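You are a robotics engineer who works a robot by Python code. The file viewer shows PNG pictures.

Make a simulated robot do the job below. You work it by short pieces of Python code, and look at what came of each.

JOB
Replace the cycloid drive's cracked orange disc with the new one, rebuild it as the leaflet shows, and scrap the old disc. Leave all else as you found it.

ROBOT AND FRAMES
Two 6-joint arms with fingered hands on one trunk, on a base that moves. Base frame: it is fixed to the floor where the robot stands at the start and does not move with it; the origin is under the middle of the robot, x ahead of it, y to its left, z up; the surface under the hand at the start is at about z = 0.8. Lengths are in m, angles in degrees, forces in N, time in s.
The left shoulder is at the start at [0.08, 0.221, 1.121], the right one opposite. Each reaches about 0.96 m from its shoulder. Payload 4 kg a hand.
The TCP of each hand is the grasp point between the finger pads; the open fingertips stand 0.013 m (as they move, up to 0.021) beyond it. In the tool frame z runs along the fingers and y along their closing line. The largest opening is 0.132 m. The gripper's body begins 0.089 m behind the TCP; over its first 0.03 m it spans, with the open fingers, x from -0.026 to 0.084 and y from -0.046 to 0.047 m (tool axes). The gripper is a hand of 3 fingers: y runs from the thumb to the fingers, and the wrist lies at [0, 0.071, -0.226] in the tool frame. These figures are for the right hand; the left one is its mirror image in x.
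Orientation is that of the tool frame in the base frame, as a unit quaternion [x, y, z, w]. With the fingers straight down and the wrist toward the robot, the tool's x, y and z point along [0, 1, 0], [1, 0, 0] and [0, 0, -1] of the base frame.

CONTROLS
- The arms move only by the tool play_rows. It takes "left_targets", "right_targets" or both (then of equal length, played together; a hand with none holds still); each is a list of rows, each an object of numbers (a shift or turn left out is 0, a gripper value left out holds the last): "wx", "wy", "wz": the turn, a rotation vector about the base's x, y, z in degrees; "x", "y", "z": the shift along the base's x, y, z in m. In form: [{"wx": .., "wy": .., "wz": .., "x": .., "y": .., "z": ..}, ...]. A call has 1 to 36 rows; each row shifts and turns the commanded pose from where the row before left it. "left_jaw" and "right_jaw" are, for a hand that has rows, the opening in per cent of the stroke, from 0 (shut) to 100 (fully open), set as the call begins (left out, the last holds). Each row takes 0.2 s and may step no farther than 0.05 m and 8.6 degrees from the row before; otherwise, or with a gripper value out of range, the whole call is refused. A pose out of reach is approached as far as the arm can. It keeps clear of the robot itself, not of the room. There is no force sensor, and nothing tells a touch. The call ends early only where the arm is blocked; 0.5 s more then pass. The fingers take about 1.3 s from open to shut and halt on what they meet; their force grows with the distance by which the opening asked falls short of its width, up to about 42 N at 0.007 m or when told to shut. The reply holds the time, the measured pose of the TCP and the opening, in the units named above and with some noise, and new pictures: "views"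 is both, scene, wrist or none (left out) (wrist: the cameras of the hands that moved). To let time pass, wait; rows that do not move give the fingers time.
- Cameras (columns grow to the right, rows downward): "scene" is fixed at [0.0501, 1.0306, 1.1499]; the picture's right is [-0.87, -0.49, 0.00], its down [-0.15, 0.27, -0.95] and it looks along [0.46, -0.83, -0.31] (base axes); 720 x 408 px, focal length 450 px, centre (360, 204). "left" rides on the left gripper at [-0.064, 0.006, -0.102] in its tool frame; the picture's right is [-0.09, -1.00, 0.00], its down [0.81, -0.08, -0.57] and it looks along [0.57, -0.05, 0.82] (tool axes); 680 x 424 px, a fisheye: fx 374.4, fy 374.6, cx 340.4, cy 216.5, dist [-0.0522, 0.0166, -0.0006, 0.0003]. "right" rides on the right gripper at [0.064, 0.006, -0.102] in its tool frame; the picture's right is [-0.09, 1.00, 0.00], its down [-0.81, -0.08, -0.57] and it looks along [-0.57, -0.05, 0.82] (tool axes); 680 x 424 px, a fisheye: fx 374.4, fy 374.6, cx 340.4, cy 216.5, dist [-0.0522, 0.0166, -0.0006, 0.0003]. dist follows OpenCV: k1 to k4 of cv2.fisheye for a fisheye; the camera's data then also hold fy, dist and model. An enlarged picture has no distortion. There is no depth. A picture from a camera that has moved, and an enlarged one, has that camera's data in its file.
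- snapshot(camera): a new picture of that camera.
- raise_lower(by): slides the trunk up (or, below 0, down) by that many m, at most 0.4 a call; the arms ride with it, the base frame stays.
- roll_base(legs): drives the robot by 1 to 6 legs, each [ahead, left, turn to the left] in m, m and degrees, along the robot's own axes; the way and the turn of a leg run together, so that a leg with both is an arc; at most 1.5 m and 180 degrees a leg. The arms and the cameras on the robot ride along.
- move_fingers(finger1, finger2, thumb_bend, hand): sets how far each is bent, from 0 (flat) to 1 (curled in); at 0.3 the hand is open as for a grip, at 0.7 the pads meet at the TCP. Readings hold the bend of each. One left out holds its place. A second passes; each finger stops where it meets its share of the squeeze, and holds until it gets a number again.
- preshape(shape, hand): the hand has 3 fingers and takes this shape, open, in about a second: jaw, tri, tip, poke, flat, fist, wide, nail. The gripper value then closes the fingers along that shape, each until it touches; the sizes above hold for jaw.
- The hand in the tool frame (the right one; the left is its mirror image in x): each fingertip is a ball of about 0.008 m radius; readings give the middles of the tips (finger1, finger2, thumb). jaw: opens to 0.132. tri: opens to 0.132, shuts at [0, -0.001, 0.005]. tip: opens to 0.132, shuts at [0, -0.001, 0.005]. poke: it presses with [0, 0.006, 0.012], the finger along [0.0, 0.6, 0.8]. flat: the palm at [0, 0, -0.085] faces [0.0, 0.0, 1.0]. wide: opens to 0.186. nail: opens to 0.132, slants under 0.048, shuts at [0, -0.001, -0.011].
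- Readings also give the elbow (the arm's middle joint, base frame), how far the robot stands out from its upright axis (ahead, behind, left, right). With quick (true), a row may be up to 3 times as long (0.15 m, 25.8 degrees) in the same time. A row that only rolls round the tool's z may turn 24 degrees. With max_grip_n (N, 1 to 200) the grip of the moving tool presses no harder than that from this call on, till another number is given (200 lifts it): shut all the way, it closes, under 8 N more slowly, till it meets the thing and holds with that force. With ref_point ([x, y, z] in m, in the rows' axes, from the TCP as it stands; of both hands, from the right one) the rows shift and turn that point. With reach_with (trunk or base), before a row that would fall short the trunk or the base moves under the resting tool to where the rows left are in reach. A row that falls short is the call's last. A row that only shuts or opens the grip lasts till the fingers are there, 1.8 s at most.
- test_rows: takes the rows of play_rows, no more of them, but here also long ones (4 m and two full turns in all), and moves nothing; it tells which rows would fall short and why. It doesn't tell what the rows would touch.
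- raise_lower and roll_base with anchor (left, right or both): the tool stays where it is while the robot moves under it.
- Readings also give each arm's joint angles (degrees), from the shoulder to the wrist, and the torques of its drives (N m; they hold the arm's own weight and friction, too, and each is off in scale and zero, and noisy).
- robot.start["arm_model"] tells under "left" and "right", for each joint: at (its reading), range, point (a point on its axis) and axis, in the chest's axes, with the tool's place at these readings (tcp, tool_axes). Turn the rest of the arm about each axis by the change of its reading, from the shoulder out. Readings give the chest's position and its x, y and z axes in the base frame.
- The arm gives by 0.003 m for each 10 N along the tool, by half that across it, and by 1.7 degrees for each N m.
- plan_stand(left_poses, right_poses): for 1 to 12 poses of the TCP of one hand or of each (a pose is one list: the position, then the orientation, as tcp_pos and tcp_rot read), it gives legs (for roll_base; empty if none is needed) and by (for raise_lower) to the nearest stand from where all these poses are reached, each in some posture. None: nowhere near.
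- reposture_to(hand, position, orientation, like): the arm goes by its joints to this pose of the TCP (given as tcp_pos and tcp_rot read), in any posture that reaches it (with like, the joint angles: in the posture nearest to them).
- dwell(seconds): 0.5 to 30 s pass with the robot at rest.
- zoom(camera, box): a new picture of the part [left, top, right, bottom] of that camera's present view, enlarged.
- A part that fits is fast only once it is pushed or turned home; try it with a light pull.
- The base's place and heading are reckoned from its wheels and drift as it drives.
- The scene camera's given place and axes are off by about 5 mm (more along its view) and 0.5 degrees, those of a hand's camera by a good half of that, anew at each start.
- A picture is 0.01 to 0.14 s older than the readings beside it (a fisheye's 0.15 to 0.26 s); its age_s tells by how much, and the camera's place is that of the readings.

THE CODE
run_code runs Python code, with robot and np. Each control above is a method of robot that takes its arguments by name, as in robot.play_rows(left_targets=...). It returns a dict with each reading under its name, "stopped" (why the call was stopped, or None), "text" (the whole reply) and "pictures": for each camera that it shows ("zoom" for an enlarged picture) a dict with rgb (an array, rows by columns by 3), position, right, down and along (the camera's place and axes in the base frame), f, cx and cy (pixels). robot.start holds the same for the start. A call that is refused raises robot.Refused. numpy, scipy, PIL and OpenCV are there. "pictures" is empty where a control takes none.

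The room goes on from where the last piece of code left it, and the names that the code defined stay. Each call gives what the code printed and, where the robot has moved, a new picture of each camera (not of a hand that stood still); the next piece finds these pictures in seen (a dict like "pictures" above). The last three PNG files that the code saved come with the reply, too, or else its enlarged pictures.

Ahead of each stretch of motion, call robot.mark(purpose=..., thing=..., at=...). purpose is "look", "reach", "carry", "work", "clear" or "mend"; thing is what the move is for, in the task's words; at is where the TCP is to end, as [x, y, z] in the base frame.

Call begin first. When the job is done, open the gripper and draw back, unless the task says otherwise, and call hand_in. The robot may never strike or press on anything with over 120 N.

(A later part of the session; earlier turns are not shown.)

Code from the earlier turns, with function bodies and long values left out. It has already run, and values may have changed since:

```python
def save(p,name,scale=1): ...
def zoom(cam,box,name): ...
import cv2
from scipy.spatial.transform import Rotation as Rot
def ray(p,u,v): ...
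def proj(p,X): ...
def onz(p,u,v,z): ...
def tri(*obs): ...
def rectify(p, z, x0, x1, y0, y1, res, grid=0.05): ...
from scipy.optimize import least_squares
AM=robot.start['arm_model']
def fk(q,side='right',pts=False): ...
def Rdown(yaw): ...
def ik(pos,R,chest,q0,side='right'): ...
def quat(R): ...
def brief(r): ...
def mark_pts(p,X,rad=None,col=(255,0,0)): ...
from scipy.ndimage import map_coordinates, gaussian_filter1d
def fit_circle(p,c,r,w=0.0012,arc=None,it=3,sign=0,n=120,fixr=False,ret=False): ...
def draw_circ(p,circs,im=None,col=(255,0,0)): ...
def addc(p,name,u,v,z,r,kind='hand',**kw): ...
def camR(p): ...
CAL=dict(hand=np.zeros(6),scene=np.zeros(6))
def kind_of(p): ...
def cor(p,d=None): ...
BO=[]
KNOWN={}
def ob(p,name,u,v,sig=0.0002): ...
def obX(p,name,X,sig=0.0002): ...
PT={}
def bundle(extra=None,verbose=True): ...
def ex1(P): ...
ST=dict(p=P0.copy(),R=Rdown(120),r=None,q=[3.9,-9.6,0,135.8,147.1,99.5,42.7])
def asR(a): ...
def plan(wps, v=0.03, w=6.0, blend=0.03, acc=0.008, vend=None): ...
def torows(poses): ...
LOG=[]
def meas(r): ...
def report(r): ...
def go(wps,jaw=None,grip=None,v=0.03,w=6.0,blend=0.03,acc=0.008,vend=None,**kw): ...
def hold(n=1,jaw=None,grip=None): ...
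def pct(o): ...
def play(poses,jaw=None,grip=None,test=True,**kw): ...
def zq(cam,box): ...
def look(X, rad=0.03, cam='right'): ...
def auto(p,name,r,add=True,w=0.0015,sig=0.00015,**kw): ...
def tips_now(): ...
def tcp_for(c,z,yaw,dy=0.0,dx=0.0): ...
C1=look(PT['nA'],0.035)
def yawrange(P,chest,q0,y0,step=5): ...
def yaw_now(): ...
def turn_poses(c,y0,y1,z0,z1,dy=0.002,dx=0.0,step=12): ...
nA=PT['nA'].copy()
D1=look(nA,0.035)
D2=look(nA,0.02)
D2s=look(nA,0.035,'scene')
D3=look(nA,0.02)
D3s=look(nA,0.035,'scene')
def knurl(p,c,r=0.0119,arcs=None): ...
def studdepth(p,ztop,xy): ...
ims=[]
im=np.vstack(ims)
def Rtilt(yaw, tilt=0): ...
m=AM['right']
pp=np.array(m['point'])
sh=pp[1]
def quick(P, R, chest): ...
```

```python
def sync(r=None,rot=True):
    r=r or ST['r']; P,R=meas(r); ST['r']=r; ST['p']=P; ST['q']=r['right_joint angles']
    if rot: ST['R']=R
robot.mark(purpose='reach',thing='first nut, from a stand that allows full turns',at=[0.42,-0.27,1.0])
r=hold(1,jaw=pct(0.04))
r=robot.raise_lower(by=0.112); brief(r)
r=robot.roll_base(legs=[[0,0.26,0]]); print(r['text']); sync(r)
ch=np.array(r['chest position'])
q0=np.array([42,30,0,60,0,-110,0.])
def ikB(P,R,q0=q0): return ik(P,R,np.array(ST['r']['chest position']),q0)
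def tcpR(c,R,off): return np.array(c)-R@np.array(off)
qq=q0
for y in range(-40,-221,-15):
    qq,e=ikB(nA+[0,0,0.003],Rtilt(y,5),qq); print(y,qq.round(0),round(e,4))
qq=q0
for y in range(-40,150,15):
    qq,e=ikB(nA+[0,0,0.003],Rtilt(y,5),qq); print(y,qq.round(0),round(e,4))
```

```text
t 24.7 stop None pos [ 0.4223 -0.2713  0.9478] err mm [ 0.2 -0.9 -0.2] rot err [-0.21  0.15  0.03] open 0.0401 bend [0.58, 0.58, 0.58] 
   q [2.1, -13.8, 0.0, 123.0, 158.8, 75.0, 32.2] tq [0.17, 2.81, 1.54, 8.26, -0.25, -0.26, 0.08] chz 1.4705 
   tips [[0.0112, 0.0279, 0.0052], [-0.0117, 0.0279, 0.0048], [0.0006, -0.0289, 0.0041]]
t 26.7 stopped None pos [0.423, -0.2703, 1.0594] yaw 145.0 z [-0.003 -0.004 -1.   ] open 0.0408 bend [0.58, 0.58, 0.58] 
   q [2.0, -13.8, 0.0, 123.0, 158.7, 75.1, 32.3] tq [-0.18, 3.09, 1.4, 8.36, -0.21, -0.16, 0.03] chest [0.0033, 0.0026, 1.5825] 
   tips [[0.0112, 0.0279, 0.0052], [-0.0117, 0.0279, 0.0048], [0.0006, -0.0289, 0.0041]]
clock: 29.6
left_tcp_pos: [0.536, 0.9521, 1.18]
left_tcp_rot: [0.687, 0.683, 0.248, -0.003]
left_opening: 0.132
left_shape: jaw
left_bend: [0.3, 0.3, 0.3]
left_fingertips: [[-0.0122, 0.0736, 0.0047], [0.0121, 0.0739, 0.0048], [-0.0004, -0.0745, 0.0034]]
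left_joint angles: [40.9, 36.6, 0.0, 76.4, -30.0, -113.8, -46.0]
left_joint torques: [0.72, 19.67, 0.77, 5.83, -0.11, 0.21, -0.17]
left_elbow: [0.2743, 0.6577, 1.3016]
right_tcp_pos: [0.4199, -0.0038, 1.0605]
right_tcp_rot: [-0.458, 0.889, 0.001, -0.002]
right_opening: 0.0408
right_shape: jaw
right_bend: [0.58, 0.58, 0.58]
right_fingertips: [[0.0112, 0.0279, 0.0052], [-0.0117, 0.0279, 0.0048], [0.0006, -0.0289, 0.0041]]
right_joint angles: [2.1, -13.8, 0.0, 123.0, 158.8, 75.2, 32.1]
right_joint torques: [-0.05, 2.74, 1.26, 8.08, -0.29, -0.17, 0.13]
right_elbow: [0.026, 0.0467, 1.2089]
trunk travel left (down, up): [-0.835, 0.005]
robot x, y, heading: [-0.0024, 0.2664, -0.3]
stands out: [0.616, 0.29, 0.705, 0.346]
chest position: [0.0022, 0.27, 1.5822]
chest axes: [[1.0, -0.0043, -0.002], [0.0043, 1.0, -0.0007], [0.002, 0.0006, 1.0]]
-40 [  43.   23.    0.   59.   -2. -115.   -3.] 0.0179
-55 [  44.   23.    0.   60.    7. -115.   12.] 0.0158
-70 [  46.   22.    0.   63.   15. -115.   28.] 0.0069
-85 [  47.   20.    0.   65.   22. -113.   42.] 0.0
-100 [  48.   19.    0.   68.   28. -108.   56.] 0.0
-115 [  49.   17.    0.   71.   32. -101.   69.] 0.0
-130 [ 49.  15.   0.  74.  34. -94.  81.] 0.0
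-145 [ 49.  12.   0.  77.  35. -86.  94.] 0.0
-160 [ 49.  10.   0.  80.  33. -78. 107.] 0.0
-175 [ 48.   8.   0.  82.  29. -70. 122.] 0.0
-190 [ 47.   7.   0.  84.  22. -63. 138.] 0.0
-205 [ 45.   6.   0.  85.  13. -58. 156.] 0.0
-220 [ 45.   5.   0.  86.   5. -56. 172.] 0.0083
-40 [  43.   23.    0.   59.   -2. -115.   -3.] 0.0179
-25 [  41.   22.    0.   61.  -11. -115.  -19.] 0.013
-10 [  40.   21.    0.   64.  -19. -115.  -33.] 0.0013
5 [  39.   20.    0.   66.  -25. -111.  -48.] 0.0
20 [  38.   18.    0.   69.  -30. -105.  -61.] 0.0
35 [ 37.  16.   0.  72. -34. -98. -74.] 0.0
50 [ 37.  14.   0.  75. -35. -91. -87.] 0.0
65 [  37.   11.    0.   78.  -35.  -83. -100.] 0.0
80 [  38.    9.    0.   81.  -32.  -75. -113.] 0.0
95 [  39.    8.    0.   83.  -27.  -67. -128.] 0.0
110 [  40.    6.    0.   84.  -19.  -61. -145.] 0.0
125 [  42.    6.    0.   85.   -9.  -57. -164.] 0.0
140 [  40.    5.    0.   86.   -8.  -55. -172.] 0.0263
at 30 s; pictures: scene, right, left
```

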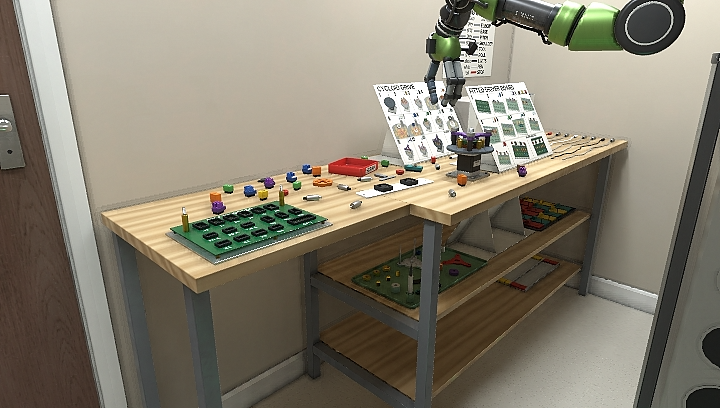

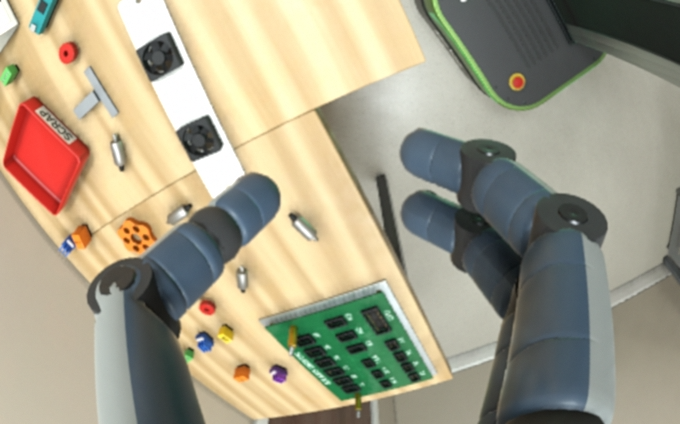

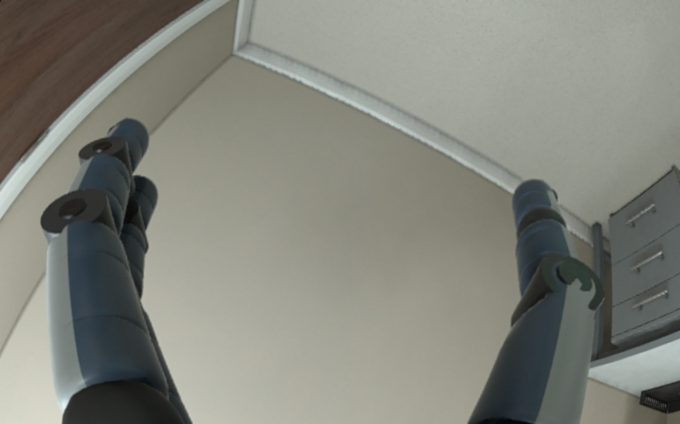

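```python
def quick2(P,R,chest):
    b,j=quick(P,R,chest)
    if b<0: return b,j
    T0,A0_=np.array(m['tcp']),np.array(m['tool_axes']).T
    w=P+R@(A0_.T@(pp[5]-T0)); ax=R@(A0_.T@np.array(m['axis'][6]))
    s=chest+sh; d=w-s; D=np.linalg.norm(d); l1=np.linalg.norm(pp[3]-pp[1]); l2=np.linalg.norm(pp[5]-pp[3])
    a=np.arccos((D*D+l2*l2-l1*l1)/(2*D*l2)); el=np.arctan2(d[2],np.hypot(d[0],d[1]))+a+np.radians(6.35); h=d[:2]/np.linalg.norm(d[:2]); f=np.r_[h*np.cos(el),np.sin(el)]
    return b+12.2,np.degrees(np.arccos(f@ax))
for dist in np.arange(0.44,0.66,0.02):
    o=[]
    for tilt in (3,5,7,9):
        best=None
        for zs in np.arange(1.30,1.5871,0.005):
            b,j=quick2(np.array([sh[0]+dist,sh[1],0.950]),Rtilt(0,tilt),np.array([0,0,zs]))
            if b>=27 and (best is None or j<best[0]): best=(round(j,1),round(zs,3),round(b))
        o.append(best)
    print(round(dist,2),[tuple(map(float,x)) if x else None for x in o])
s=np.array(ST['r']['chest position'])+sh
print([(n,np.linalg.norm((PT[n]-s)[:2]).round(3)) for n in ('nA','nB','nC')])
E0=seen['right']
E1=zq('right',[0,30,260,290]); E2=zq('right',[110,210,160,260]); E3=zq('scene',[410,60,490,115])
save(E1,'e1.png'); save(E2,'e2.png'); save(mark_pts(cor(E3),tips_now(),0.008),'e3.png')
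```

```text
0.44 [(122.4, 1.585, 66.0), (121.4, 1.585, 69.0), (120.3, 1.585, 71.0), (119.2, 1.585, 73.0)]
0.46 [(120.4, 1.585, 60.0), (119.6, 1.585, 63.0), (118.7, 1.585, 66.0), (117.7, 1.585, 68.0)]
0.48 [(118.0, 1.585, 54.0), (117.4, 1.585, 57.0), (116.7, 1.585, 60.0), (115.8, 1.585, 63.0)]
0.5 [(114.8, 1.585, 46.0), (114.6, 1.585, 49.0), (114.2, 1.585, 53.0), (113.6, 1.585, 56.0)]
0.52 [(110.1, 1.585, 35.0), (110.8, 1.585, 40.0), (110.9, 1.585, 45.0), (110.6, 1.585, 49.0)]
0.54 [(109.7, 1.565, 30.0), (106.2, 1.58, 29.0), (106.0, 1.585, 34.0), (106.7, 1.585, 39.0)]
0.56 [(111.8, 1.535, 28.0), (108.7, 1.55, 29.0), (105.4, 1.565, 28.0), (101.7, 1.58, 28.0)]
0.58 [(114.4, 1.5, 27.0), (111.9, 1.515, 28.0), (109.0, 1.53, 29.0), (105.9, 1.545, 29.0)]
0.6 [(118.8, 1.455, 28.0), (115.3, 1.475, 28.0), (111.4, 1.495, 27.0), (108.8, 1.51, 29.0)]
0.62 [(123.7, 1.4, 28.0), (119.8, 1.425, 28.0), (115.3, 1.45, 27.0), (111.8, 1.47, 28.0)]
0.64 [(128.9, 1.33, 27.0), (124.2, 1.365, 27.0), (121.1, 1.39, 29.0), (116.0, 1.42, 27.0)]
0.66 [None, None, (127.3, 1.31, 28.0), (122.2, 1.35, 28.0)]
[('nA', np.float64(0.467)), ('nB', np.float64(0.569)), ('nC', np.float64(0.522))]
at 30 s; pictures: e1.png, e2.png, e3.png
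```

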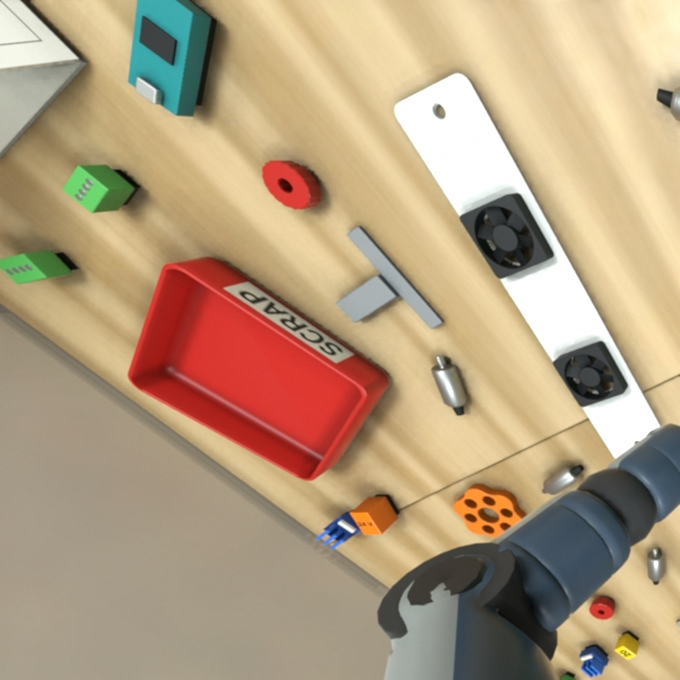

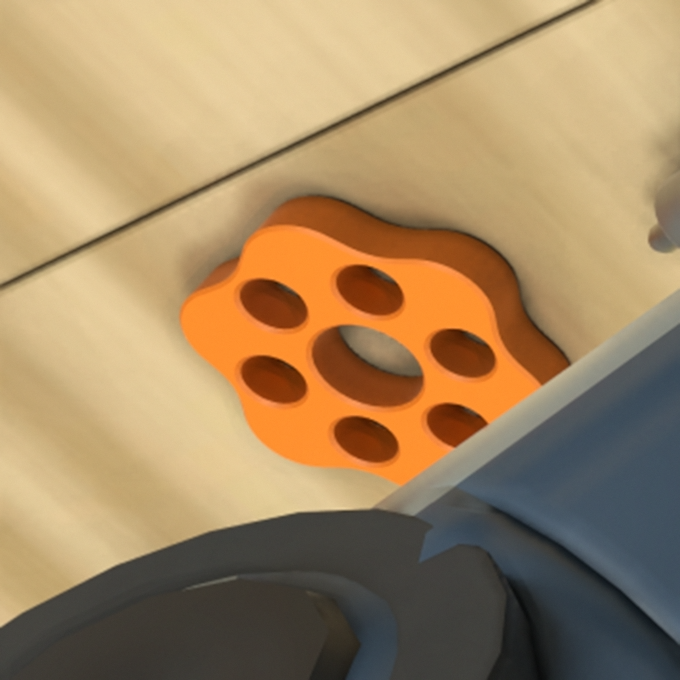

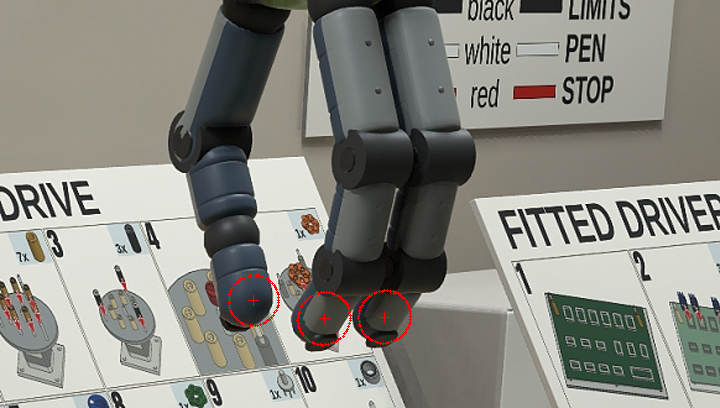

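```python
nC=PT['nC'].copy()
def srange(c,tilt,chest=None,z=0.950,step=4):
    chest=np.array(ST['r']['chest position']) if chest is None else chest
    s=chest+sh; az=np.degrees(np.arctan2(c[1]-s[1],c[0]-s[0])); out=[]
    q,e=ik(np.array([c[0],c[1],z]),Rtilt(az,tilt),chest,[-az,35,0,45,0,-110,0]); print('az',round(az),'mid',q.round(0),round(e,4))
    for sg in (-1,1):
        y=az; qq=q
        while True:
            q2,e=ik(np.array([c[0],c[1],z]),Rtilt(y+sg*step,tilt),chest,qq)
            if (e>5e-4 and abs(y-az)>60) or abs(q2[6])>168: break
            y+=sg*step; qq=q2
        out.append((round(y),qq.round(0)))
    return out
o=srange(nC,5); print(o)
Pc=np.array([nC[0],nC[1],1.0]); Rc=Rtilt(-210,5)
qq,e=ikB(Pc,Rc,o[0][1]); print(qq,e)
robot.mark(purpose='reach',thing='right-hand nut',at=[nC[0],nC[1],0.95])
try:
    r=robot.reposture_to(hand='right',position=Pc.tolist(),orientation=quat(Rc),like=qq.tolist()); ST['p']=Pc; ST['R']=Rc; report(r)
except robot.Refused as ex: print('refused',ex)
F1=look(nC,0.035); F2=look(PT['sh']-[0,0,0.02],0.085); F3=look(PT['sh'],0.045,'scene')
save(np.hstack([draw_circ(F1,[(nC,0.012)]),draw_circ(F2,[(PT[n],0.012) for n in ('nA','nB','nC')])]),'t.png'); save(mark_pts(F3,tips_now(),0.008),'t2.png')
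```

```text
az -53 mid [  53.   36.    0.   40.   -0. -111.   -0.] 0.0
[(-221, array([ 54.,  15.,   0.,  73.,   9., -54., 163.])), (115, array([  52.,   15.,    0.,   73.,   -9.,  -54., -164.]))]
[ 55.3915  14.6599   0.      81.8695  15.5918 -65.1221 151.9738] 7.179996772039014e-13
t 34.3 stop None pos [ 0.3951 -0.3684  0.9996] err mm [ 0.9 -0.4 -0.4] rot err [ 0.04 -0.23  0.21] open 0.0404 bend [0.58, 0.58, 0.58] 
   q [55.2, 14.4, 0.0, 82.4, 16.1, -65.3, 151.8] tq [-0.05, 11.62, 1.45, 8.22, 0.14, 0.66, 0.11] chz 1.582 
   tips [[0.0112, 0.0279, 0.0052], [-0.0117, 0.0279, 0.0048], [0.0006, -0.0289, 0.0041]]
at 34 s; pictures: scene, right, t.png, t2.png
```

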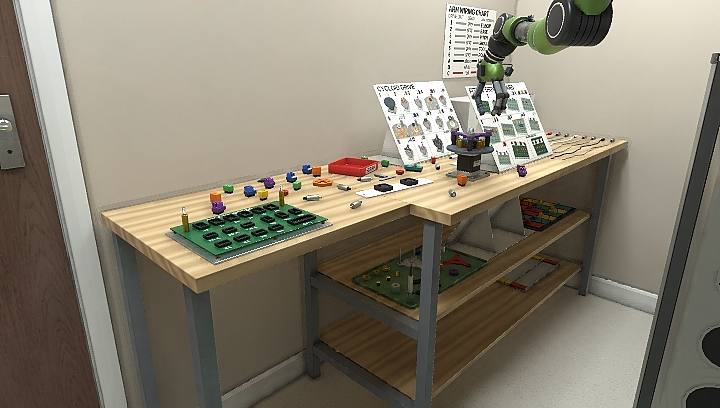

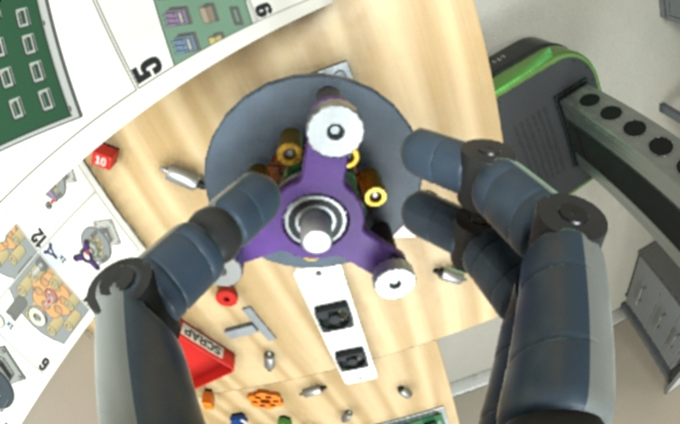

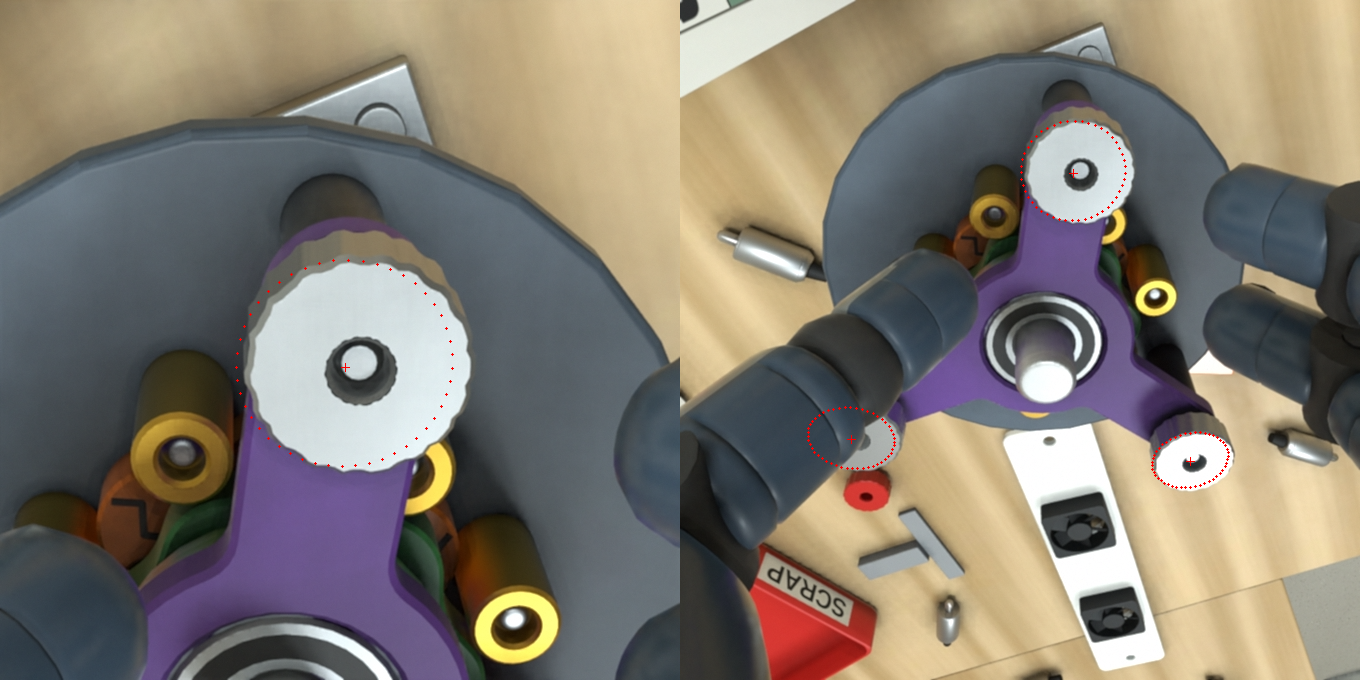

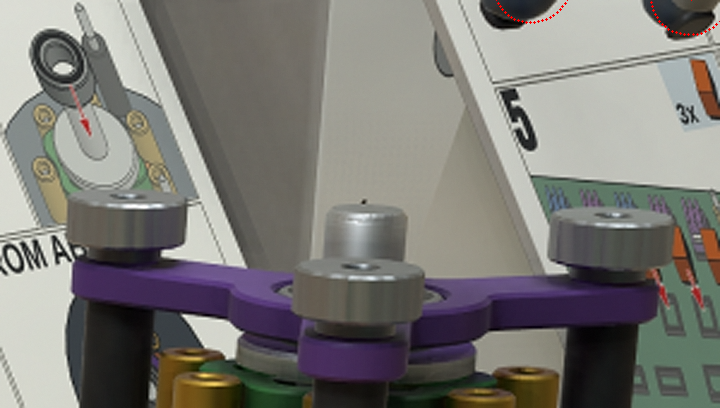

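```python
for o in BO: o.setdefault('ep',0)
KEP={n:0 for n in KNOWN}
EP=dict(cur=1,T={0:np.zeros(4)})
_ob=ob
def ob(p,name,u,v,sig=0.0002):
    _ob(p,name,u,v,sig); BO[-1]['ep']=EP['cur']
C0=np.array([0.436,-0.326,0.9])
EXTRA=[ex1]
def bundle(show=None,verbose=True):
    names=sorted({o['name'] for o in BO}); keys=sorted({o['key'] for o in BO if o['kind']=='hand'}); eps=sorted(EP['T'])
    for n in names:
        if n not in PT:
            if n in KNOWN: PT[n]=KNOWN[n][0].copy(); continue
            A=np.eye(3)*1e-6; b=1e-6*np.array([.44,-.32,.9])
            for o in BO:
                if o['name']==n:
                    d=o['R']@o['d']; M=np.eye(3)-np.outer(d,d); A+=M; b+=M@o['pos']
            PT[n]=np.linalg.solve(A,b)
    nk=12+4*len(eps); nx=nk+6*len(keys)
    x0=np.r_[CAL['hand'],CAL['scene'],np.concatenate([EP['T'][e] for e in eps]),np.zeros(6*len(keys)),np.concatenate([PT[n] for n in names])]
    ni={n:i for i,n in enumerate(names)}; ki={k:i for i,k in enumerate(keys)}
    pos=np.array([o['pos'] for o in BO]); Rs=np.array([o['R'] for o in BO]); ds=np.array([o['d'] for o in BO]); sg=np.array([o['sig'] for o in BO])
    ish=np.array([o['kind']=='hand' for o in BO]); kk=np.array([ki.get(o['key'],0) for o in BO]); nn=np.array([ni[o['name']] for o in BO])
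    ee=np.array([eps.index(o['ep']) if (o['kind']=='hand' and o['ep'] in eps) else len(eps) for o in BO])
    def f(x,parts=False):
        T=np.vstack([x[12:nk].reshape(-1,4),np.zeros(4)]); K=x[nk:nx].reshape(-1,6); X=x[nx:].reshape(-1,3)
        D=np.where(ish[:,None],x[:6]+K[kk],x[6:12])
        o=pos+np.einsum('nij,nj->ni',Rs,D[:,:3]); d=np.einsum('nij,nj->ni',Rs,ds+np.cross(D[:,3:],ds)+0.5*np.cross(D[:,3:],np.cross(D[:,3:],ds)))
        w=np.zeros((len(BO),3)); w[:,2]=T[ee,3]
        o=o+T[ee,:3]+np.cross(w,o-C0); d=d+np.cross(w,d)
        e=np.cross(X[nn]-o,d)
        if parts: return e
        res=[(e/sg[:,None]).ravel(),x[:3]/0.002,x[3:6]/np.radians(0.25),x[6:9]/np.array([.006,.006,.008]),x[9:12]/np.radians(0.5),(K[:,:3]/0.0003).ravel(),(K[:,3:]/np.radians(0.08)).ravel(),(T/np.array([.005,.005,.0006,.01])).ravel()]
        for n,(P,s) in KNOWN.items():
            if n in ni:
                t=T[eps.index(KEP[n])] if KEP.get(n) in eps else T[-1]
                res.append((X[ni[n]]-(P+t[:3]+np.cross([0,0,t[3]],P-C0)))/s)
        Pd={n:X[i] for n,i in ni.items()}
        for ex in EXTRA: res.append(np.array(ex(Pd)))
        return np.concatenate(res)
    s=least_squares(f,x0,x_scale=1e-3,loss='soft_l1',f_scale=2.0,max_nfev=25,ftol=1e-5)
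    x=s.x; CAL['hand']=x[:6].copy(); CAL['scene']=x[6:12].copy()
    for i,e in enumerate(eps): EP['T'][e]=x[12+4*i:16+4*i].copy()
    X=x[nx:].reshape(-1,3)
    for n,i in ni.items(): PT[n]=X[i].copy()
    sd=np.sqrt(np.diag(np.linalg.pinv(s.jac.T@s.jac)))
    if verbose:
        print('hand mm',(x[:3]*1e3).round(2),'deg',np.degrees(x[3:6]).round(3),'sd',(sd[:3]*1e3).round(2),np.degrees(sd[3:6]).round(2),'ep',{e:(t*1e3).round(1) for e,t in EP['T'].items()})
        e=np.linalg.norm(f(x,True),axis=1)*1e3; SD=sd[nx:].reshape(-1,3)*1e3
        for n,i in ni.items():
            if show is None or n in show: print(n,X[i],'sd',SD[i].round(2),'res',e[nn==i].round(2)[-8:])
        K=x[nk:nx].reshape(-1,6); print('view noise rms mm',(K[:,:3].std()*1e3).round(2))
def hole(p,name,u=None,v=None,r=0.004,z=None,add=True,sig=0.00012,w=0.0012,**kw):
    z=PT[name][2] if z is None else z
    g=onz(p,u,v,z) if u is not None else np.r_[PT[name][:2],z]
    c,rr,inl=fit_circle(p,g,r,w=w,it=4,**kw)
    print(name,c,'d',((c-PT[name])*1e3).round(2) if name in PT else '','r',round(rr*1e3,2),'inl',round(inl,2))
    if add: obX(p,name,c,sig)
    return c,rr
hole(F1,'nC',361,371); hole(F2,'nA',514,463); hole(F2,'sh',366,381,r=0.0075)
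ob(F2,'hole',368.5,441,0.0005); ob(F2,'cap',187,496,0.0006); ob(F2,'fan1',399,525,0.0006); ob(F2,'fan2',434,618,0.0008)
for n,(u,v) in dict(hole=(439,111),cap=(285,185),chip=(157,40),fan1=(504,237),fan2=(589,378)).items(): ob(E1,n,u,v,0.0005)
ob(E2,'newd',368,366,0.0003)
bundle()
```

```text
nC [ 0.3931 -0.3666  0.9472] d [-1.13  1.45  0.  ] r 4.01 inl 1.0
nA [ 0.42   -0.2675  0.9473] d [-0.52  1.75  0.  ] r 3.84 inl 0.94
sh [ 0.4346 -0.3249  0.9507] d [-1.3   1.56  0.  ] r 7.03 inl 0.75
hand mm [-0.03 -0.3   1.83] deg [-0.079  0.045 -0.149] sd [0.4  0.48 0.61] [0.09 0.09 0.1 ] ep {0: array([-1.3,  1.1, -0.2, -3.3])}
cap [ 0.6262 -0.2343  0.815 ] sd [0.94 0.86 1.12] res [0.56 0.59 2.87 0.74 0.24]
chip [ 0.603  -0.3003  0.8189] sd [0.93 0.86 1.13] res [0.59 0.21 0.17 0.5 ]
fan1 [ 0.5491 -0.1314  0.8172] sd [0.84 0.82 1.11] res [1.31 1.3  0.46 2.56 0.27]
fan2 [ 0.5865 -0.0383  0.8169] sd [1.01 0.91 1.16] res [0.55 0.35 0.75 0.66]
hole [ 0.5244 -0.1945  0.8062] sd [0.75 0.75 1.04] res [0.37 0.44 0.39 0.68 0.59]
nA [ 0.419  -0.268   0.9472] sd [0.51 0.58 0.7 ] res [0.12 0.09 0.36 0.04 0.36 0.07 0.07 0.17]
nB [ 0.4907 -0.3402  0.947 ] sd [0.59 0.61 0.73] res [0.11 0.1  0.42 0.08 0.08]
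nC [ 0.3925 -0.3666  0.9471] sd [0.49 0.52 0.72] res [0.16 0.42 0.12 0.23 0.06]
newd [ 0.7743 -0.0164  0.8104] sd [1.47 1.12 1.34] res [0.48 0.58 0.09]
sh [ 0.434  -0.325   0.9507] sd [0.52 0.56 0.72] res [0.17 0.2  0.37 0.14 0.15]
tip0 [ 0.3423 -0.2402  1.0346] sd [0.6  0.81 0.65] res [0.12 0.34]
tip1 [ 0.3626 -0.2288  1.0347] sd [0.62 0.81 0.65] res [0.32 0.99]
tip2 [ 0.4261 -0.3632  1.0357] sd [0.59 0.82 0.68] res [0.11 1.22]
view noise rms mm 0.16
at 34 s; pictures: none, as the robot has not moved
```

```python
for c,R,r in LOG: print(r['clock'],r['left_tcp_pos'],r['left_tcp_rot'],r['chest position'])
OFF=np.array([0,0.0015,0.004])   # grip centre in the tool frame
def gpose(c,zc,yaw,tilt=4,off=OFF):
    R=Rtilt(yaw,tilt); return (np.array([c[0],c[1],zc])-R@off,R)
def spin(c,y0,y1,z0,z1,tilt=4,step=8.5,off=OFF,nmax=36):
    n=2
    while True:
        w=np.minimum(np.minimum(np.arange(n)+0.6,n-np.arange(n)-0.4),1.0)
        if w.sum()*step>=abs(y1-y0): break
        n+=1
    s=np.cumsum(w)/w.sum()
    return [gpose(c,z0+(z1-z0)*t,y0+(y1-y0)*t,tilt,off) for t in s]
nC=np.array([0.3928,-0.3666,0.9471])
Pg,Rg=gpose(nC,0.9442,-210)
r=go([(Pg,Rg)],jaw=pct(0.034),acc=0.004,v=0.015)
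G1=look(nC,0.02); G1s=look(nC,0.03,'scene'); c=hole(G1,'nC'); print(studdepth(G1,nC[2],c[0]))
save(np.hstack([draw_circ(G1,[c],mark_pts(G1,tips_now(),0.008))]),'t.png'); save(G1s,'t2.png')
```

```text
11.5 [0.5322, 0.6865, 1.0664] [0.685, 0.685, 0.248, -0.004] [0.0037, 0.0008, 1.4697]
13.6 [0.5323, 0.6865, 1.0664] [0.685, 0.685, 0.248, -0.004] [0.0037, 0.0008, 1.4697]
15.4 [0.5326, 0.6865, 1.0664] [0.685, 0.685, 0.248, -0.004] [0.0043, 0.0007, 1.4697]
16.9 [0.5323, 0.6863, 1.0663] [0.685, 0.685, 0.248, -0.004] [0.0038, 0.0007, 1.4698]
19.9 [0.5325, 0.6865, 1.0663] [0.685, 0.685, 0.248, -0.004] [0.0041, 0.0009, 1.4697]
21.1 [0.5324, 0.6865, 1.0664] [0.685, 0.685, 0.248, -0.004] [0.004, 0.0009, 1.4697]
23.3 [0.5327, 0.6867, 1.0661] [0.686, 0.685, 0.246, -0.004] [0.0038, 0.0007, 1.4701]
24.7 [0.5323, 0.6865, 1.0663] [0.686, 0.684, 0.247, -0.004] [0.0025, 0.0012, 1.4705]
34.3 [0.536, 0.9517, 1.1801] [0.687, 0.683, 0.248, -0.003] [0.0031, 0.269, 1.582]
t 36.1 stop None pos [ 0.394  -0.3677  0.9485] err mm [-0.3 -0.2  0.4] rot err [0.21 0.05 0.15] open 0.0345 bend [0.6, 0.6, 0.6] 
   q [55.3, 14.4, 0.0, 73.6, 18.1, -56.2, 148.5] tq [0.46, 12.37, 1.58, 7.94, 0.32, 0.7, 0.0] chz 1.582 
   tips [[0.0123, 0.0248, 0.0053], [-0.0119, 0.0248, 0.0049], [0.0001, -0.0266, 0.004]]
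nC [ 0.3919 -0.3678  0.9471] d [-0.67 -1.2   0.  ] r 4.06 inl 1.0
(array([ 0.3919, -0.3678,  0.9471]), np.float64(0.004058240270762575), np.float64(0.0026136363204942725), np.float64(0.0020031813226070133), 1.0)
at 36 s; pictures: scene, right, t.png, t2.png
```

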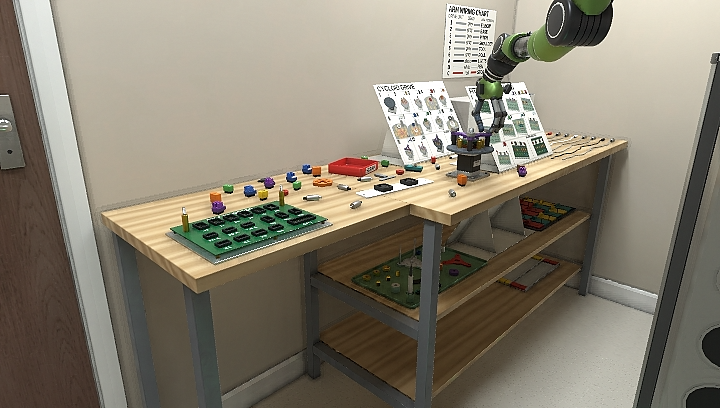

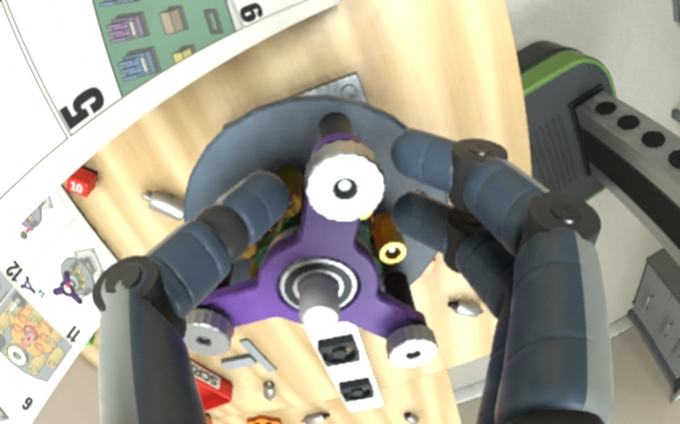

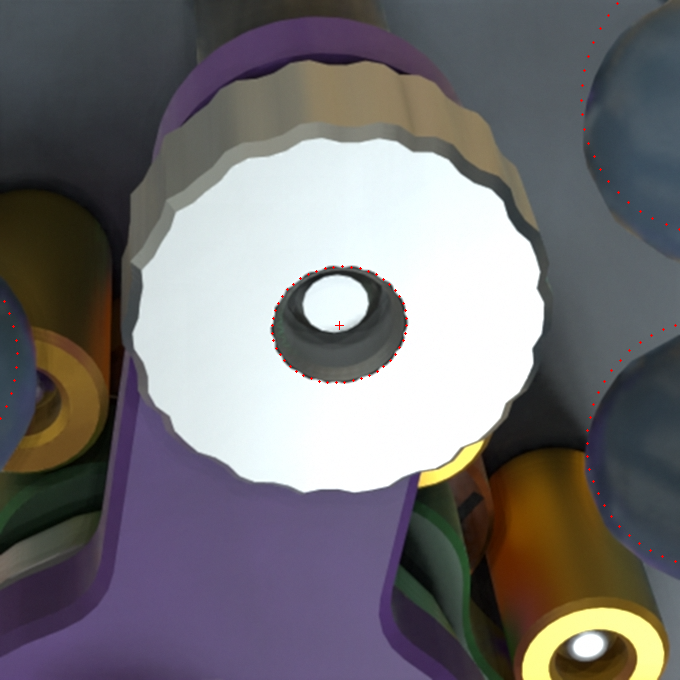

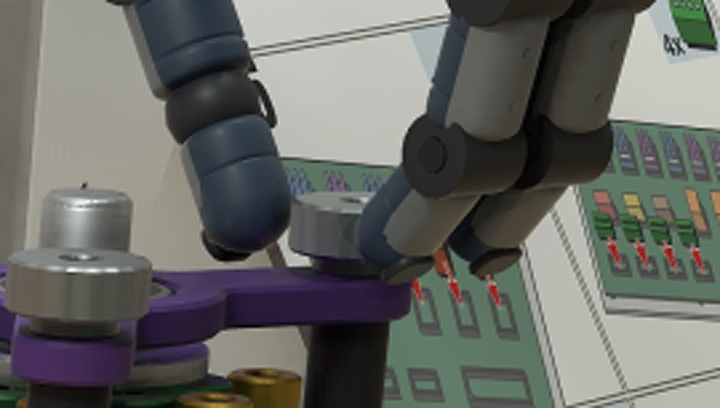

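```python
def settle(t=0.5,quiet=False):
    r=robot.dwell(seconds=t)
    if quiet: ST['r']=r
    else: report(r)
    return r
settle()
G2=look(nC,0.02); c=hole(G2,'nC',add=False); print(G1['raw']['position'],G2['raw']['position'],G1['raw']['along'],G2['raw']['along'],G2['raw']['age_s'])
settle()
G2=look(nC,0.02); c=hole(G2,'nC',add=False); print(G2['raw']['position'],G2['raw']['along'])
```

```text
t 36.6 stop None pos [ 0.3941 -0.3679  0.9487] err mm [-0.2 -0.4  0.6] rot err [ 0.16 -0.1   0.15] open 0.0345 bend [0.6, 0.6, 0.6] 
   q [55.4, 14.4, 0.0, 73.6, 18.1, -56.1, 148.5] tq [-0.08, 11.66, 1.45, 8.16, 0.16, 0.57, 0.12] chz 1.582 
   tips [[0.0123, 0.0248, 0.0053], [-0.0119, 0.0248, 0.0049], [0.0001, -0.0266, 0.004]]
nC [ 0.3921 -0.3671  0.9471] d [-0.43 -0.56  0.  ] r 4.09 inl 1.0
[ 0.3637 -0.4235  1.0506] [ 0.3638 -0.4236  1.0507] [ 0.2817  0.5003 -0.8187] [ 0.2821  0.4998 -0.8189] 0.164
t 37.1 stop None pos [ 0.3941 -0.3678  0.9486] err mm [-0.2 -0.3  0.5] rot err [ 0.16 -0.1   0.15] open 0.0345 bend [0.6, 0.6, 0.6] 
   q [55.3, 14.4, 0.0, 73.6, 18.1, -56.1, 148.5] tq [0.34, 11.61, 1.79, 8.23, 0.22, 0.59, 0.11] chz 1.582 
   tips [[0.0123, 0.0248, 0.0053], [-0.0119, 0.0248, 0.0049], [0.0001, -0.0266, 0.004]]
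nC [ 0.3921 -0.3671  0.9471] d [-0.42 -0.53  0.  ] r 4.09 inl 1.0
[ 0.3638 -0.4235  1.0507] [ 0.2821  0.4999 -0.8189]
at 37 s; pictures: scene, 114_zoom.png, 117_zoom.png
```

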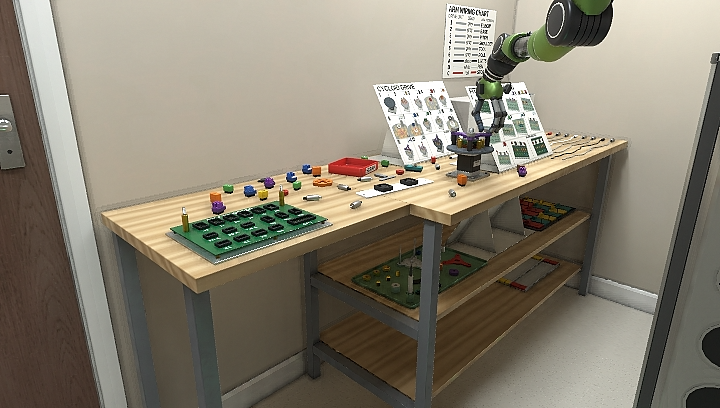

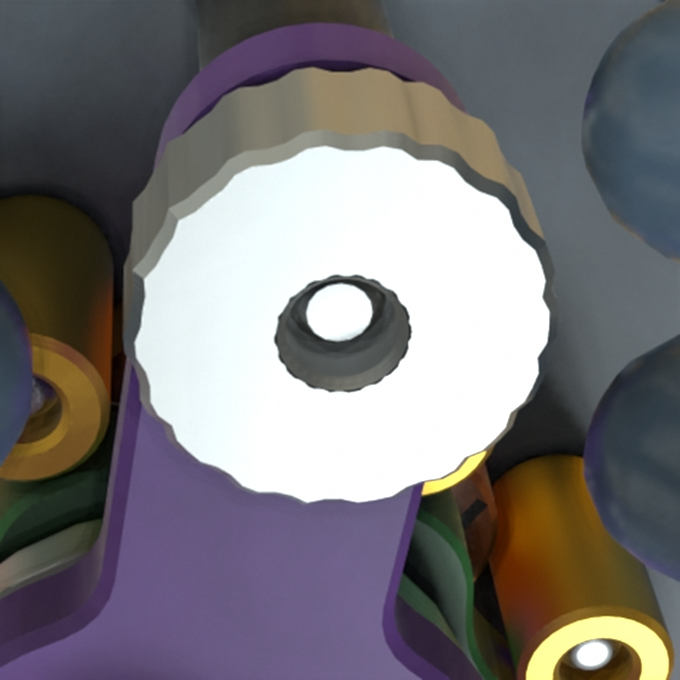

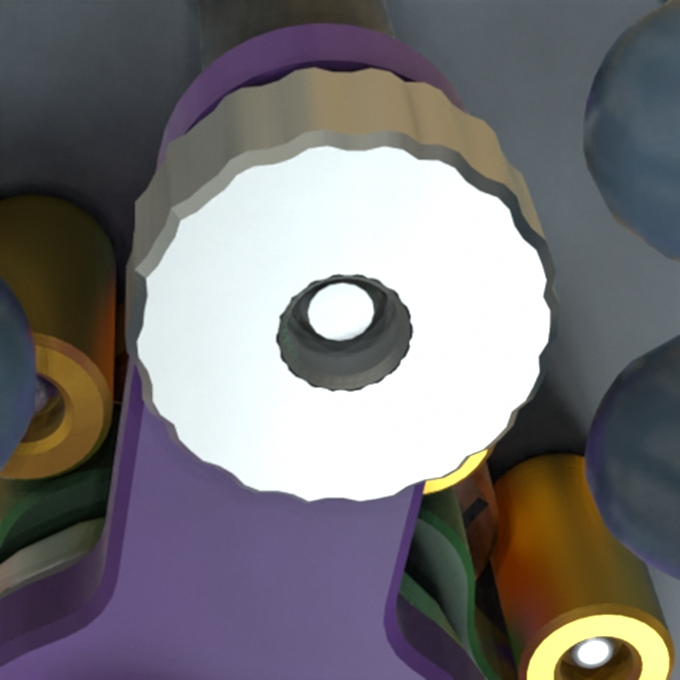

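```python
BO.pop()  # unsettled view
for o in BO: o['loose']=True
hole(G2,'nC'); print(studdepth(G2,nC[2],nC))
nC=np.array([0.3924,-0.3668,0.9471])
robot.mark(purpose='work',thing='right-hand nut: unscrew',at=[nC[0],nC[1],0.949])
r=hold(1,jaw=0,grip=22)
ps=spin(nC,-210,88,0.9442,0.9452); print(len(ps))
r=play(ps); settle()
G3=look(nC,0.02); G3s=look(nC,0.03,'scene')
c0=fit_circle(G3,nC+[0,0,0.001],0.004,w=0.002,it=4)[0]; print(studdepth(G3,nC[2]+0.001,c0))
save(G3,'t.png'); save(G3s,'t2.png')
```

```text
nC [ 0.3921 -0.3671  0.9471] d [-0.42 -0.53  0.  ] r 4.09 inl 1.0
(array([ 0.3921, -0.3671,  0.9471]), np.float64(0.004089862777906875), np.float64(0.0026266579601575968), np.float64(0.002021466055529377), 1.0)
t 38.6 stop None pos [ 0.396  -0.3674  0.9479] err mm [ 1.7  0.1 -0.2] rot err [ 0.16 -0.1   0.05] open 0.0183 bend [0.64, 0.66, 0.65] 
   q [55.3, 14.3, 0.0, 73.6, 18.1, -56.0, 148.5] tq [0.44, 10.7, 1.93, 8.11, 0.06, 0.41, 0.05] chz 1.5826 
   tips [[0.0114, 0.018, 0.0048], [-0.0113, 0.0152, 0.0036], [-0.0005, -0.0155, 0.0029]]
36
t 46.4 stop None pos [ 0.394  -0.3709  0.9481] err mm [ 1.7 -2.3 -1. ] rot err [-0.1   0.29  0.18] open 0.0154 bend [0.66, 0.69, 0.66] 
   q [48.9, 16.0, 0.0, 71.5, -27.0, -62.1, -130.0] tq [-1.02, 8.03, 1.47, 6.55, 0.26, -0.88, -0.17] chz 1.5816 
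   tips [[0.0118, 0.0154, 0.0042], [-0.012, 0.0111, 0.0042], [0.0001, -0.0132, 0.0021]]
t 46.9 stop None pos [ 0.3939 -0.3709  0.9481] err mm [ 1.6 -2.3 -1. ] rot err [-0.21  0.06  0.28] open 0.0154 bend [0.66, 0.69, 0.66] 
   q [48.9, 15.9, 0.0, 71.6, -26.9, -62.0, -129.9] tq [-0.63, 8.12, 1.52, 6.02, 0.14, -1.21, -0.36] chz 1.5816 
   tips [[0.0118, 0.0154, 0.0042], [-0.012, 0.0111, 0.0042], [0.0001, -0.0132, 0.0021]]
(array([ 0.3909, -0.3676,  0.9481]), np.float64(0.004021113990092388), np.float64(0.003391961085038031), np.float64(0.0019486296220822157), 1.0)
at 47 s; pictures: scene, right, t.png, t2.png
```

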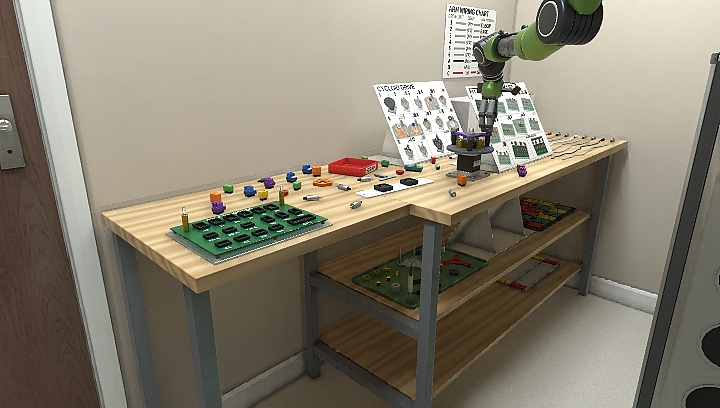

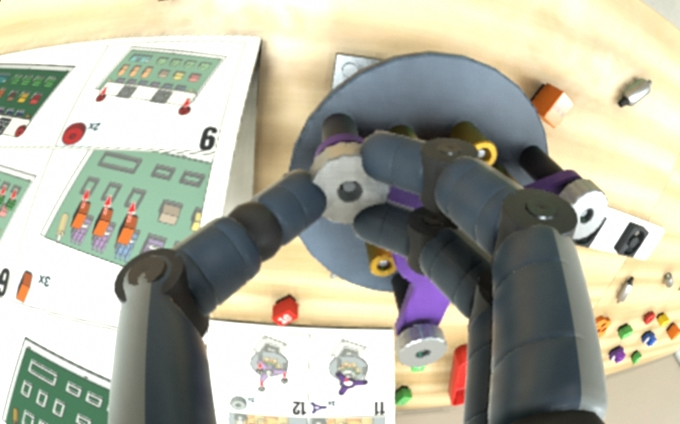

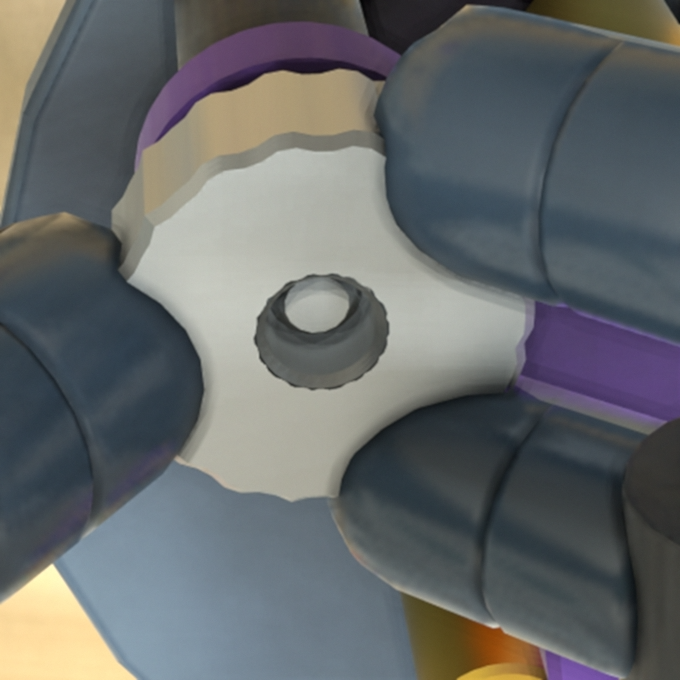

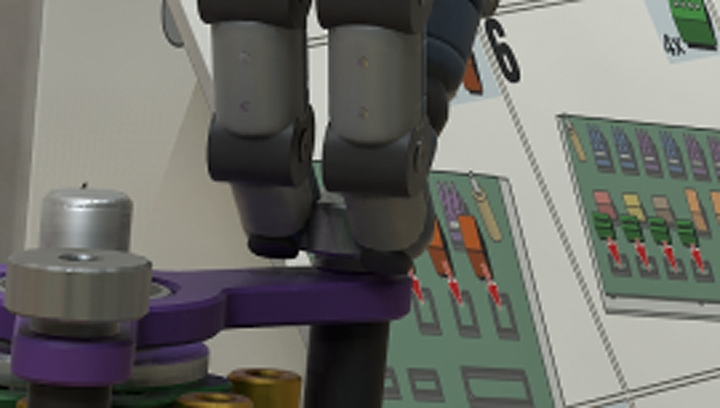

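```python
OFF=np.array([0.0008,0.0028,0.004]); OFFO=np.array([0.0,0.001,0.004])
def spin2(c,y0,y1,z0,z1,tilt=4,step=10,off0=None,off1=None,bump=0.0,endlift=0.0):
    off0=OFF if off0 is None else off0; off1=off0 if off1 is None else off1
    n=2
    while True:
        k=2.0 if step<13 else 3.0
        w=np.minimum(np.minimum(np.arange(n)+0.7,n-np.arange(n)-0.3)/k,1.0)
        if w.sum()*step>=abs(y1-y0): break
        n+=1
    s=np.cumsum(w)/w.sum()
    return [gpose(c,z0+(z1-z0)*t+bump*min(1,4*t,4*(1-t))+endlift*np.clip((t-0.85)/0.15,0,1),y0+(y1-y0)*t,tilt,off0+(off1-off0)*t) for t in s]
def playq(ps,jaw=None,grip=None):
    t=robot.test_rows(right_targets=torows(ps))
    if 'every row is in reach' not in t['text']: print(t['text']); raise RuntimeError('reach')
    return play(ps,jaw,grip,test=False,quick=True)
def nutlook(c,ztop):
    settle(quiet=True); p=look([c[0],c[1],ztop],0.02)
    c0=fit_circle(p,[c[0],c[1],ztop],0.004,w=0.0025,it=5)[0]; s=studdepth(p,ztop,c0)
    print('nut',s[0],'r %.2f depth %.2f rs %.2f inl %.2f'%(s[1]*1e3,s[2]*1e3,s[3]*1e3,s[4])); return p,s
rise=0.0008
r=hold(1,jaw=pct(0.034))
r=playq(spin2(nC,88,-218,0.9452,0.9442+rise,step=17,off0=np.array([0,0.0015,0.004]),off1=OFF))
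H1,s=nutlook(nC,0.9471+rise); obX(H1,'nC_',s[0]) if False else None
r=hold(1,jaw=0,grip=15)
r=playq(spin2(nC,-218,110,0.9442+rise,0.9442+rise+0.0009,endlift=0.002)); rise+=0.0009
H2,s=nutlook(nC,0.9471+rise); H2s=look(nC,0.03,'scene')
save(np.hstack([H1['rgb'],H2['rgb']]),'t.png'); save(H2s,'t2.png')
```

```text
t 48.3 stop None pos [ 0.3922 -0.3697  0.9487] err mm [-0.1 -1.1 -0.4] rot err [0.02 0.18 0.17] open 0.0333 bend [0.6, 0.59, 0.6] 
   q [48.8, 15.8, 0.0, 71.7, -26.9, -62.2, -129.9] tq [-0.08, 11.97, 1.49, 8.17, -0.25, 0.45, 0.06] chz 1.5821 
   tips [[0.0117, 0.0247, 0.0058], [-0.012, 0.0248, 0.0055], [0.0001, -0.0255, 0.0039]]
t 53.1 stop None pos [ 0.3947 -0.3683  0.9483] err mm [-0.6 -0.2 -0.5] rot err [-0.13 -0.1   0.  ] open 0.0337 bend [0.6, 0.6, 0.6] 
   q [54.5, 13.9, 0.0, 74.3, 12.2, -53.6, 159.1] tq [-0.5, 11.8, 1.63, 7.74, 0.13, 0.59, 0.08] chz 1.5821 
   tips [[0.0117, 0.0247, 0.0058], [-0.012, 0.0248, 0.0055], [0.0001, -0.0255, 0.0039]]
nut [ 0.3922 -0.3671  0.9479] r 4.08 depth 3.43 rs 1.98 inl 1.00
t 54.7 stop None pos [ 0.3947 -0.3683  0.948 ] err mm [-0.6 -0.2 -0.8] rot err [-0.07  0.05  0.26] open 0.0172 bend [0.64, 0.65, 0.65] 
   q [54.5, 13.9, 0.0, 74.2, 12.2, -53.8, 159.0] tq [-0.04, 12.47, 1.56, 8.59, 0.29, 0.97, 0.05] chz 1.5821 
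   tips [[0.0124, 0.0171, 0.0046], [-0.0129, 0.0165, 0.0049], [0.0004, -0.0176, 0.0047]]
t 62.3 stop None pos [ 0.3944 -0.3698  0.9493] err mm [ 0.2 -0.4 -2.4] rot err [-0.06  0.1   0.06] open 0.0159 bend [0.66, 0.69, 0.65] 
   q [50.8, 14.2, 0.0, 74.2, -13.5, -54.5, -156.7] tq [-0.94, 14.08, 1.49, 9.84, 0.13, 1.06, 0.23] chz 1.5819 
   tips [[0.0124, 0.0152, 0.0049], [-0.0122, 0.0119, 0.0024], [-0.0003, -0.0146, 0.0048]]
nut [ 0.3921 -0.3669  0.9488] r 4.04 depth 4.01 rs 1.86 inl 0.91
at 63 s; pictures: scene, right, t.png, t2.png
```

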